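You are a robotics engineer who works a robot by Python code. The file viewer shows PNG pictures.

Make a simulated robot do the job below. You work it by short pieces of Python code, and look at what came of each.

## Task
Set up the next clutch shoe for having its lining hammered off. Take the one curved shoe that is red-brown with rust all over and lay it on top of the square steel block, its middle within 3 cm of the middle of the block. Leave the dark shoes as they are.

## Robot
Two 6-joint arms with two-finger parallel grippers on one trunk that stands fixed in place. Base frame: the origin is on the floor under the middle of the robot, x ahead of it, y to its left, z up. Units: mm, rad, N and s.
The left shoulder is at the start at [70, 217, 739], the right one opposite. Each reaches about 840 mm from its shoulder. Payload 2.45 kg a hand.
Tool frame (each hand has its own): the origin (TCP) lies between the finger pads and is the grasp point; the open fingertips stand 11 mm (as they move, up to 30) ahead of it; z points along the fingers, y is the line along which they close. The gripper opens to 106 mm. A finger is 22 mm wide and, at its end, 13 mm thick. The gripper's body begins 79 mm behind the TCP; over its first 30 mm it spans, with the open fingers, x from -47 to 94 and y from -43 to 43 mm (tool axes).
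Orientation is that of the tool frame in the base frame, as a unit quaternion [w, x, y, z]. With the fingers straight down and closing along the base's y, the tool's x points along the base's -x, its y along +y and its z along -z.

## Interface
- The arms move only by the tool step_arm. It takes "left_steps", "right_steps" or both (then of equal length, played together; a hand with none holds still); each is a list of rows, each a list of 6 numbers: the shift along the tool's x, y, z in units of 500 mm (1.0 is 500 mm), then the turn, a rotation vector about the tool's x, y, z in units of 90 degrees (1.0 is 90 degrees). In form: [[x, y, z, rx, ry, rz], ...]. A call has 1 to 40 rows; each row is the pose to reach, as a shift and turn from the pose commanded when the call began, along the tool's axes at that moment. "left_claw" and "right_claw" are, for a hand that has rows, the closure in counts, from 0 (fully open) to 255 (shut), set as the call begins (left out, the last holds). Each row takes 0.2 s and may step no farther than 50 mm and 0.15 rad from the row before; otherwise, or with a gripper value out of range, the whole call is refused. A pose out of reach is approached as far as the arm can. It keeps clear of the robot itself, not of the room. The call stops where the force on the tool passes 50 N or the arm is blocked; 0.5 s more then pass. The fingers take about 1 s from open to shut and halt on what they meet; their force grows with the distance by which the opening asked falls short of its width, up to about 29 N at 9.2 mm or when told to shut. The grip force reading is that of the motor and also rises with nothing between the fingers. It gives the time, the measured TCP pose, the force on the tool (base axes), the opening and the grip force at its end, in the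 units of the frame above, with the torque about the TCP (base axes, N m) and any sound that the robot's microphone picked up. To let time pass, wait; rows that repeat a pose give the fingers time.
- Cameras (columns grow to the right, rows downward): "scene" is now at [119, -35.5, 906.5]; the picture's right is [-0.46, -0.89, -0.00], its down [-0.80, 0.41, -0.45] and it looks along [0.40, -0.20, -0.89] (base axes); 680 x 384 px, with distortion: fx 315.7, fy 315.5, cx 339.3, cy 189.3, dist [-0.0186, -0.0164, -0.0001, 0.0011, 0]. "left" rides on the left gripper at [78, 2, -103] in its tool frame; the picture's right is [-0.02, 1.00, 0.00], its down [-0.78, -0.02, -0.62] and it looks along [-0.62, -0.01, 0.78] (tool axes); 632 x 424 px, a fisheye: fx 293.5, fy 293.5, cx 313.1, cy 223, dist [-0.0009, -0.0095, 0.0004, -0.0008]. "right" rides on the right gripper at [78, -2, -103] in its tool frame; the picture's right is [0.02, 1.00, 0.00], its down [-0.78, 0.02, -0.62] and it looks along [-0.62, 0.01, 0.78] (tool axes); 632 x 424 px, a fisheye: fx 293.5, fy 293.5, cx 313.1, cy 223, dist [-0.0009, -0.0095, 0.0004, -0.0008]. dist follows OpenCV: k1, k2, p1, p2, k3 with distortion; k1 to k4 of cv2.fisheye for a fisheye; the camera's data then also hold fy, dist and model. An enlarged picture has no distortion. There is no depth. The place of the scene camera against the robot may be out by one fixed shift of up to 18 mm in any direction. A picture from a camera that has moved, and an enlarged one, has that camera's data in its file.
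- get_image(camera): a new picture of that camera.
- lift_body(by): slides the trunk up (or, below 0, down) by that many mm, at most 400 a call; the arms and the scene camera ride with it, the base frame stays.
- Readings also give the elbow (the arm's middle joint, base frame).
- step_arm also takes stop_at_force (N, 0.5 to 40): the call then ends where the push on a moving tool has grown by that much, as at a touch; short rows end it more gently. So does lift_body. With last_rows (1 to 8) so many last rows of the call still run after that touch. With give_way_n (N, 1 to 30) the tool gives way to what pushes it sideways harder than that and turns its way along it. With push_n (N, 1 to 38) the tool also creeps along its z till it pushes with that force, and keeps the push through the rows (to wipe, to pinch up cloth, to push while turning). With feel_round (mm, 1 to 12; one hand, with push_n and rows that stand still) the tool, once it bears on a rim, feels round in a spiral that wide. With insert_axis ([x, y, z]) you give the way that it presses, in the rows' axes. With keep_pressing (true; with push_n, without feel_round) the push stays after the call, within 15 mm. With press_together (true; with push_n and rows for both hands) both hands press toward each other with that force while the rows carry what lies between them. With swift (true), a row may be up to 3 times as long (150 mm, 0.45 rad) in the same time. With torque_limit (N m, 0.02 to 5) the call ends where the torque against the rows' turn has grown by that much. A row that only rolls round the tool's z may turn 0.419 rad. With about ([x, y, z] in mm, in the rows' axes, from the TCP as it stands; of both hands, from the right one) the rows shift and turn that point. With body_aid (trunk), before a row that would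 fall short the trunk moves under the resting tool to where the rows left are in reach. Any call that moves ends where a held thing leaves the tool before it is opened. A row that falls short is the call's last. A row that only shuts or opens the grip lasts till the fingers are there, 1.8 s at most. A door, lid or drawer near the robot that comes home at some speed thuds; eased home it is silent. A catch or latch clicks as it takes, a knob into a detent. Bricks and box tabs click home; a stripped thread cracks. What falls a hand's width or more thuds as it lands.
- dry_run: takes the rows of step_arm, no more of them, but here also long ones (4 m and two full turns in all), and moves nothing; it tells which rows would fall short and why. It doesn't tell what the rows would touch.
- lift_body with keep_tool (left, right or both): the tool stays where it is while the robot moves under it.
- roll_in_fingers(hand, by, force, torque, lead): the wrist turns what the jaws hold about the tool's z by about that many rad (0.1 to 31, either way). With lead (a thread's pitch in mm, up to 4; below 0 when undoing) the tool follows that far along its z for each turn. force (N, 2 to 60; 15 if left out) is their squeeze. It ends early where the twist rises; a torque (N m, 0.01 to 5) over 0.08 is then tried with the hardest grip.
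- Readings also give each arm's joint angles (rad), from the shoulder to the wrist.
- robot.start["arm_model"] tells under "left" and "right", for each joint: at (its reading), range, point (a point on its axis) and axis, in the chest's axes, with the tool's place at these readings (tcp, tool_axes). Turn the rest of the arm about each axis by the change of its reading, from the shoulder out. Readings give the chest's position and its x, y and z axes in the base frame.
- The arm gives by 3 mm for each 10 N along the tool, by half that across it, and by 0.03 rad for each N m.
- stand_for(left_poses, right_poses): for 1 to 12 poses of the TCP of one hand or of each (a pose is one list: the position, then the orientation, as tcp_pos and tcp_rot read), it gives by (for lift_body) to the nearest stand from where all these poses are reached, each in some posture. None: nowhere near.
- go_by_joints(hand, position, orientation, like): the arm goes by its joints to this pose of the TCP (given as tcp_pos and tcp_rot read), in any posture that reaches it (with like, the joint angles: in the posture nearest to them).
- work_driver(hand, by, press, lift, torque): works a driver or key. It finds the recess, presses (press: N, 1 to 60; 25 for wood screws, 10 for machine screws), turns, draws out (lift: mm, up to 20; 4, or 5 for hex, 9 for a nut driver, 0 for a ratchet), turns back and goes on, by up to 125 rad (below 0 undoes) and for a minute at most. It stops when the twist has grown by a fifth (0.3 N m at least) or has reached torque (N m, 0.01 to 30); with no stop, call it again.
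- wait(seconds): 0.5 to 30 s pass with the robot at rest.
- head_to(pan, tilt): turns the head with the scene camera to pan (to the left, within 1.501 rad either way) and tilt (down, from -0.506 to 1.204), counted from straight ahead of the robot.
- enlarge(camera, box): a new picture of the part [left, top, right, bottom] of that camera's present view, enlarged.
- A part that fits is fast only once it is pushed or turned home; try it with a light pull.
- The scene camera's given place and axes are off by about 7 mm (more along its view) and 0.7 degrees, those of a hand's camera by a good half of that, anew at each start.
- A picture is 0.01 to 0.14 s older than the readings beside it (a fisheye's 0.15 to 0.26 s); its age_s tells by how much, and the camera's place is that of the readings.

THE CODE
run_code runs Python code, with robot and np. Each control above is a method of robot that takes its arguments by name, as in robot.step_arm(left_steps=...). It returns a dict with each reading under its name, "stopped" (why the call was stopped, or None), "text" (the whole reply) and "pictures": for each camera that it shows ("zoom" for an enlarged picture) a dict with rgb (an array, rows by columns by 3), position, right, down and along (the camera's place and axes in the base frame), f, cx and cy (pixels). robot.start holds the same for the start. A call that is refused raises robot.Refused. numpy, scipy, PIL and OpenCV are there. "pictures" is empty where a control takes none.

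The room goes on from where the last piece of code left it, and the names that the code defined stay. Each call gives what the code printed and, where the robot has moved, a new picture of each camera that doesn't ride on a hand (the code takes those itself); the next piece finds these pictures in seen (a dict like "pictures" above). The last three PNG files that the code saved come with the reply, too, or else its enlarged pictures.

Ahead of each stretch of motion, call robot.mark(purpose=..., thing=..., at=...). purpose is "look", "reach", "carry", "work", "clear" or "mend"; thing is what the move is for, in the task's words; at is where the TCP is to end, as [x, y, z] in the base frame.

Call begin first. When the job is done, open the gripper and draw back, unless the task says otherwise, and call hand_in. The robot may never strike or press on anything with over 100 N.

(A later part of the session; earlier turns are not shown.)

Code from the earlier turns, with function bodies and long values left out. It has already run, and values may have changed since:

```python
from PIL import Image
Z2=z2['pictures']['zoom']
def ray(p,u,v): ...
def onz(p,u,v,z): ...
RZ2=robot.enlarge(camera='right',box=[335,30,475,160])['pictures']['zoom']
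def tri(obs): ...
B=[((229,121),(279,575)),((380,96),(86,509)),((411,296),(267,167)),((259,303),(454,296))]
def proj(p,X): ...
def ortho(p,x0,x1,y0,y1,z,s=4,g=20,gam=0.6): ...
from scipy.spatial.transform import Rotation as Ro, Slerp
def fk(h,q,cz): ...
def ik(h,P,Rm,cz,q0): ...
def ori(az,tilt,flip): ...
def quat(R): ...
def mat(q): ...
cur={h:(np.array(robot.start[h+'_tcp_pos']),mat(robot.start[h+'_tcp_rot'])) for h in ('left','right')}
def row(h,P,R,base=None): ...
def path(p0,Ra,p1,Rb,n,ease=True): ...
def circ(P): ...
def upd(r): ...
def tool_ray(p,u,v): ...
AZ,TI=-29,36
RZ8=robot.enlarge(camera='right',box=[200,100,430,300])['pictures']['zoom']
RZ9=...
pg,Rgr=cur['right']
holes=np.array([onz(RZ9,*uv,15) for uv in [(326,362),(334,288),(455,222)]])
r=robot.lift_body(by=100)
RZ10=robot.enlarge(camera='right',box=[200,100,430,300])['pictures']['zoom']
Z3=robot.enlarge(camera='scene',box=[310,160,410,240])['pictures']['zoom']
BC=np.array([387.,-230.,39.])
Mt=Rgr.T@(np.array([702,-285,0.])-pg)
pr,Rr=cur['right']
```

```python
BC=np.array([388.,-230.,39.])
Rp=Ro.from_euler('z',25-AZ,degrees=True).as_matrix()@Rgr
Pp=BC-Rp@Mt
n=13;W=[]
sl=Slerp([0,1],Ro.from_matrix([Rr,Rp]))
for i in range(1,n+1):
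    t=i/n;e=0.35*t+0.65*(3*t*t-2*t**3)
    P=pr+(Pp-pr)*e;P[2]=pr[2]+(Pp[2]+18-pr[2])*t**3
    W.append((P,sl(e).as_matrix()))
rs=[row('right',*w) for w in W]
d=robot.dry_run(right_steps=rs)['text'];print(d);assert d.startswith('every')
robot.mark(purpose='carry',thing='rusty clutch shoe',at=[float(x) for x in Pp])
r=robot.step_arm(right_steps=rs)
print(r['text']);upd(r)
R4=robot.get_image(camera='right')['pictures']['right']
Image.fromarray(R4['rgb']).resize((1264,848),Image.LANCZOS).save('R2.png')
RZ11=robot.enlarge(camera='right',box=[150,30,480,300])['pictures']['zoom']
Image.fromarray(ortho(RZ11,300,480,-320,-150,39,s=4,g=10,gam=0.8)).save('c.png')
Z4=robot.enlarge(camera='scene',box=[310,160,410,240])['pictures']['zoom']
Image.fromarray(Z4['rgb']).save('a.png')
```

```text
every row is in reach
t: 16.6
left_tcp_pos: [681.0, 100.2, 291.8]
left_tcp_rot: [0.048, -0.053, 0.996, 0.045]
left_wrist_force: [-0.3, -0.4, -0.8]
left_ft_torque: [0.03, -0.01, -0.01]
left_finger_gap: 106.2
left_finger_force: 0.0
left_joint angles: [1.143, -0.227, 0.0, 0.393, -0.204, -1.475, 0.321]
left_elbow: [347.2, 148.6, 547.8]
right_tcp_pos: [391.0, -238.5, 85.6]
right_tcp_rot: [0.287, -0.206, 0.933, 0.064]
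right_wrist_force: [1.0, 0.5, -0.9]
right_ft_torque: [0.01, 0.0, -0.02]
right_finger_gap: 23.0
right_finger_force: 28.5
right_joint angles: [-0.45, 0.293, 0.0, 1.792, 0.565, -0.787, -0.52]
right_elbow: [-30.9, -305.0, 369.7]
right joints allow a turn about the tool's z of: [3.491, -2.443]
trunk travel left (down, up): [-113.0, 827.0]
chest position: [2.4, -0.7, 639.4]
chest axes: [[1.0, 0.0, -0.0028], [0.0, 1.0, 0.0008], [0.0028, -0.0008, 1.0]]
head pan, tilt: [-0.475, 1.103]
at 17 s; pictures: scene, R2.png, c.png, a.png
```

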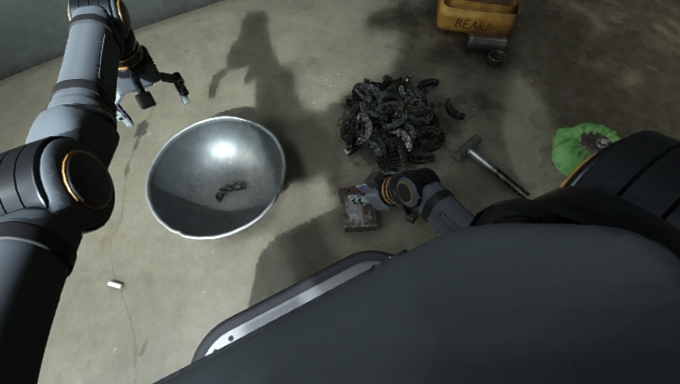

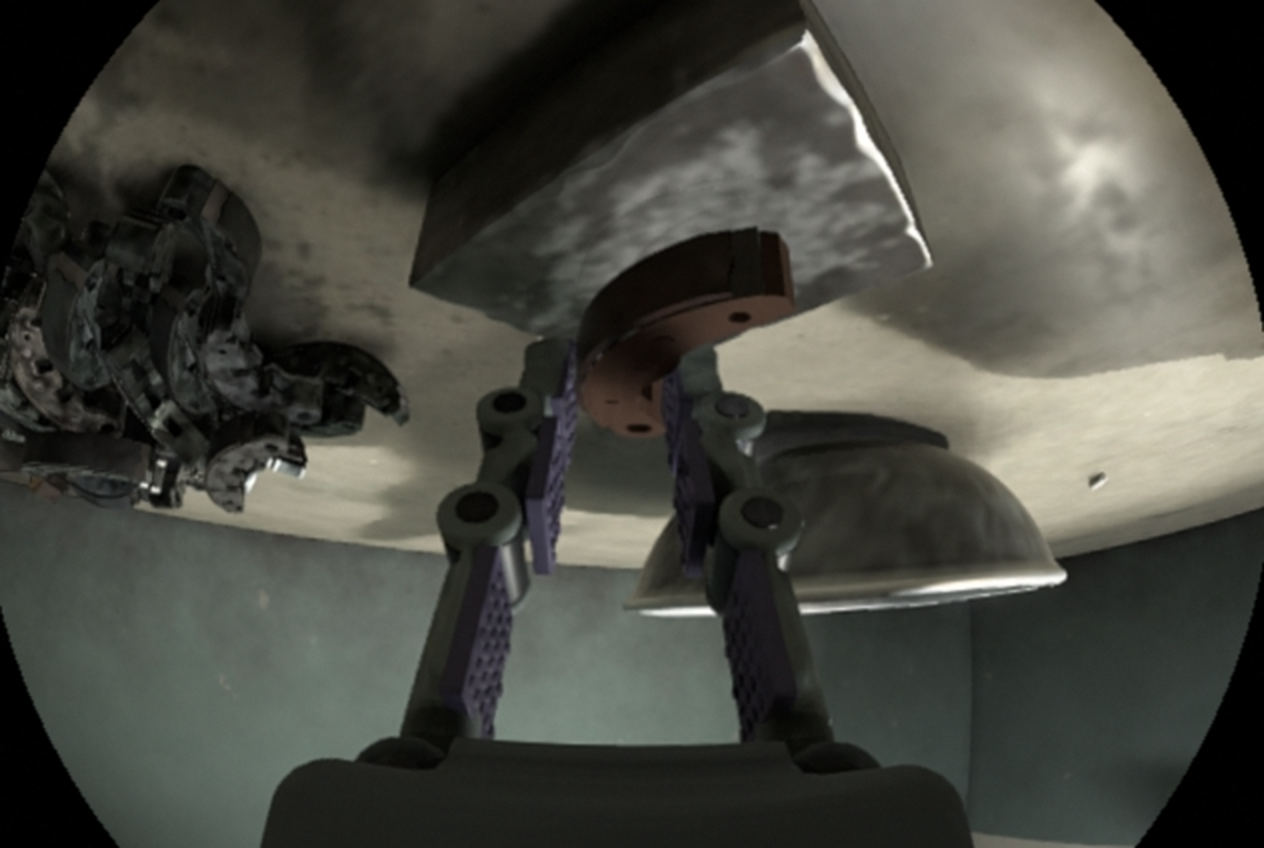

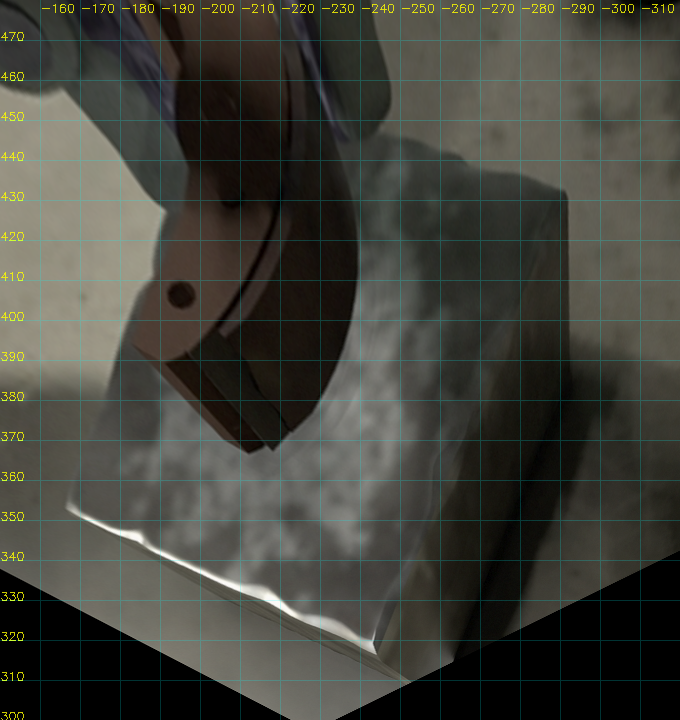

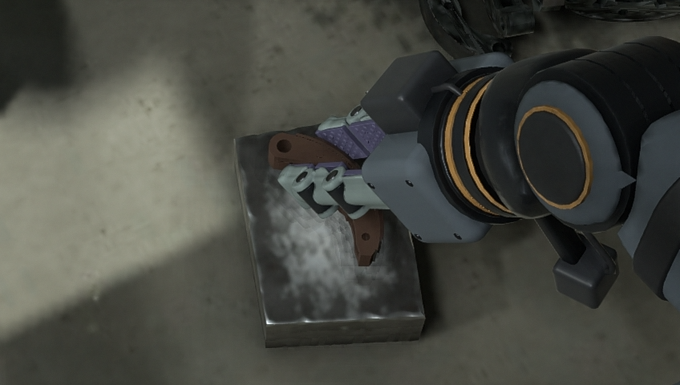

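```python
pr,Rr=cur['right']
zt=pr[2]-30.3+15
h1,h3=onz(Z4,284,146,zt),onz(Z4,365,237,zt)
def mid(h1,h3):
    e=(holes[0]-holes[2]);e=e/np.linalg.norm(e);n=np.array([-e[1],e[0],0]);m=np.array([702,-285,15.])-holes[2]
    f=(h1-h3)/np.linalg.norm(h1-h3);return h3+f*(m@e)+np.array([-f[1],f[0],0])*(m@n)
print(h1,h3,mid(h1,h3),'block in scene: 394.9 -232', 'by hand',pr+Rr@Mt)
off=np.array([394.9,-232])-mid(h1,h3)[:2];print(off)
assert np.linalg.norm(off)<10
dz=[-5,-10,-13,-16,-18,-20,-22,-24]
rs=[list(Rr.T@np.array([0,0,z])/500)+[0,0,0] for z in dz]
r=robot.step_arm(right_steps=rs,stop_at_force=3)
print(r['text']);upd(r)
RZ12=robot.enlarge(camera='right',box=[200,70,450,300])['pictures']['zoom']
Image.fromarray((255*(RZ12['rgb']/255.)**0.7).astype(np.uint8)).save('b.png')
Z5=robot.enlarge(camera='scene',box=[310,160,410,240])['pictures']['zoom']
Image.fromarray(Z5['rgb']).save('a.png')
```

```text
[ 432.93 -223.7    70.3 ] [ 366.14 -236.53   70.3 ] [ 397.65 -235.4    70.3 ] block in scene: 394.9 -232 by hand [ 390.03 -228.89   55.33]
[-2.75  3.4 ]
t: 18.5
left_tcp_pos: [680.9, 100.3, 291.8]
left_tcp_rot: [0.048, -0.053, 0.996, 0.045]
left_wrist_force: [0.0, -0.5, -1.1]
left_ft_torque: [-0.01, 0.0, -0.01]
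left_finger_gap: 106.2
left_finger_force: 0.0
left_joint angles: [1.143, -0.227, 0.0, 0.393, -0.204, -1.475, 0.321]
left_elbow: [347.2, 148.6, 547.8]
right_tcp_pos: [389.2, -237.9, 69.8]
right_tcp_rot: [0.287, -0.206, 0.933, 0.064]
right_wrist_force: [-0.1, -0.2, 0.1]
right_ft_torque: [-0.03, 0.0, 0.0]
right_finger_gap: 23.0
right_finger_force: 29.2
right_joint angles: [-0.433, 0.269, 0.0, 1.735, 0.572, -0.757, -0.564]
right_elbow: [-24.3, -292.9, 366.3]
right joints allow a turn about the tool's z of: [3.491, -2.443]
trunk travel left (down, up): [-113.0, 827.0]
chest position: [2.3, -0.7, 639.3]
chest axes: [[1.0, 0.0, -0.0026], [0.0, 1.0, 0.0007], [0.0026, -0.0007, 1.0]]
head pan, tilt: [-0.475, 1.103]
stopped in row 7 (right hand): the force on the tool changed by as much as was asked; the commanded pose now lies on the row's line, as far along as the tool got
at 19 s; pictures: scene, b.png, a.png
```

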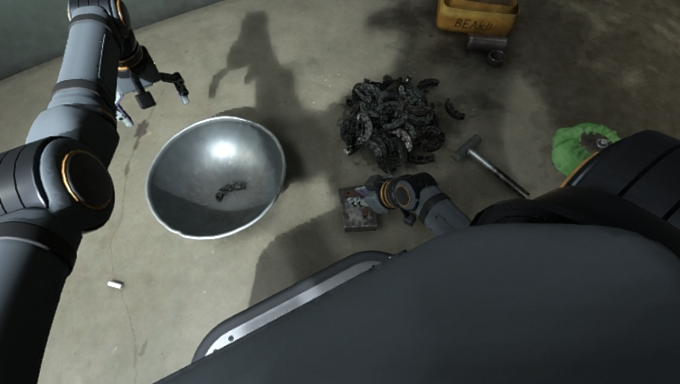

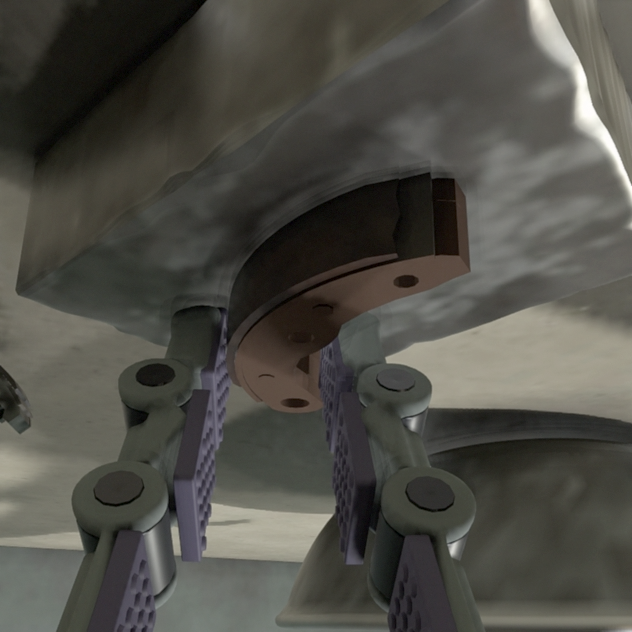

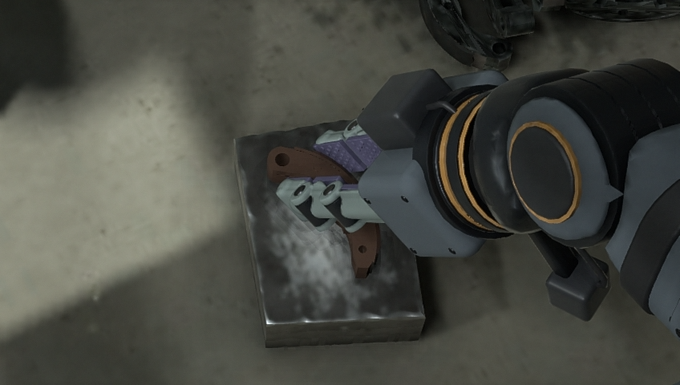

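```python
pr,Rr=cur['right']
E=pr+np.array([-5,-75,150])
W=[]
for i in range(1,8):
    t=i/7;e=0.4*t+0.6*(3*t*t-2*t**3)
    W.append((pr+np.array([-5*e**2,-75*e**2.5,150*e]),Rr))
rs=[row('right',*w) for w in W]
d=robot.dry_run(right_steps=rs)['text'];print(d);assert d.startswith('every')
robot.mark(purpose='clear',thing='rusty clutch shoe',at=[float(x) for x in E])
r=robot.step_arm(right_steps=[[0]*6],right_claw=135)
print(r['right_finger_gap'],r['stopped'])
assert r['right_finger_gap']>40
r=robot.step_arm(right_steps=rs,right_claw=0)
print(r['text']);upd(r)
Z6=robot.enlarge(camera='scene',box=[310,160,410,240])['pictures']['zoom']
Image.fromarray(Z6['rgb']).save('a.png')
Z7=robot.enlarge(camera='scene',box=[300,50,540,210])['pictures']['zoom']
Image.fromarray(Z7['rgb']).save('b.png')
R5=robot.get_image(camera='right')['pictures']['right']
Image.fromarray(R5['rgb']).save('R2.png')
```

```text
every row is in reach
49.6 None
t: 21.4
left_tcp_pos: [681.1, 100.4, 292.0]
left_tcp_rot: [0.047, -0.053, 0.996, 0.045]
left_wrist_force: [1.1, 0.2, 1.3]
left_ft_torque: [-0.02, 0.03, 0.03]
left_finger_gap: 106.2
left_finger_force: 0.0
left_joint angles: [1.143, -0.225, 0.0, 0.394, -0.204, -1.475, 0.319]
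left_elbow: [347.2, 148.6, 547.8]
right_tcp_pos: [385.6, -309.7, 215.7]
right_tcp_rot: [0.287, -0.205, 0.933, 0.067]
right_wrist_force: [0.0, -0.1, 0.5]
right_ft_torque: [-0.05, 0.03, 0.0]
right_finger_gap: 106.1
right_finger_force: 0.0
right_joint angles: [-0.792, 1.4, 0.0, 2.145, 0.634, -0.442, 0.504]
right_elbow: [56.3, -507.6, 581.6]
right hand out of reach, approached as far as the arm can: row 7 (row 7: the arm can't take that pose from this posture; short by 6.0 mm and 0.0 rad)
right joints allow a turn about the tool's z of: [2.443, -3.665]
trunk travel left (down, up): [-113.0, 827.0]
chest position: [2.4, -1.0, 639.4]
chest axes: [[1.0, 0.0001, -0.0029], [-0.0001, 1.0, 0.0014], [0.0029, -0.0014, 1.0]]
head pan, tilt: [-0.475, 1.103]
at 21 s; pictures: scene, a.png, b.png, R2.png
```

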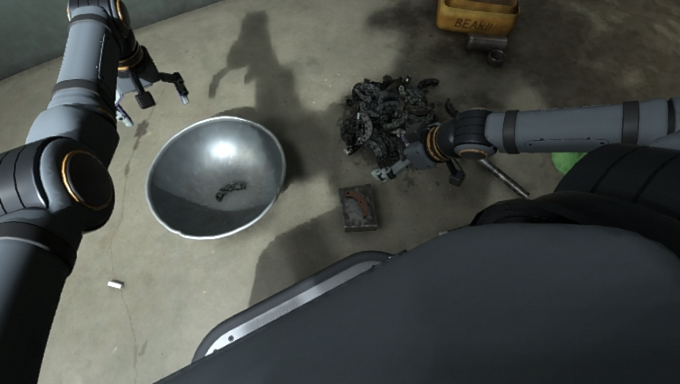

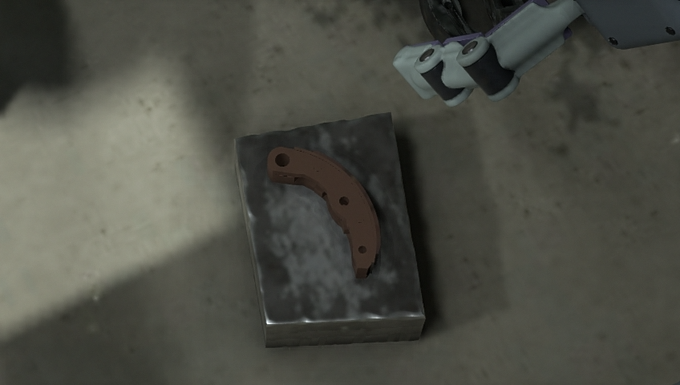

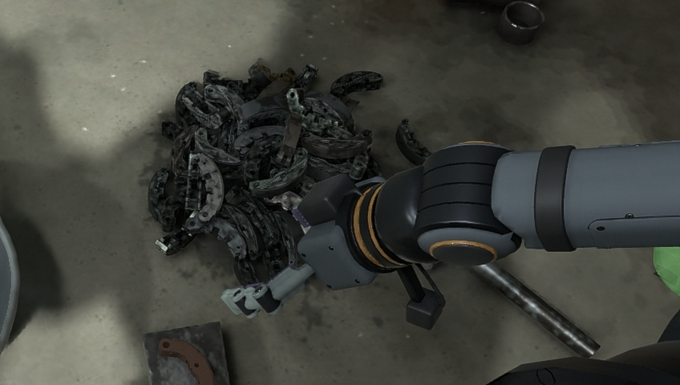

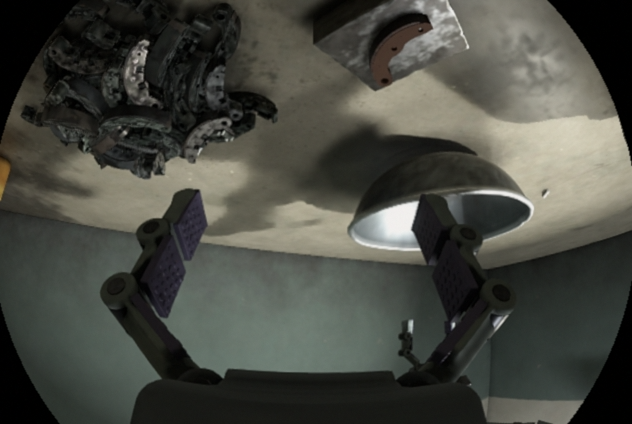

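```python
bc=np.mean([onz(Z6,*a,39) for a in [(234,139),(390,112),(424,316),(266,323)]],0)
m=mid(onz(Z6,282,160,54),onz(Z6,362,250,54))
print(bc,m,np.linalg.norm((m-bc)[:2]),np.linalg.norm((onz(Z6,344,201,54)-bc)[:2]))
```

```text
[ 395.08 -232.06   39.  ] [ 397.23 -234.55   54.  ] 3.2948092955335726 9.072616367547948
at 21 s; pictures: none, as the robot has not moved
```

Request:
hand_in()

```text
Handed in.
```

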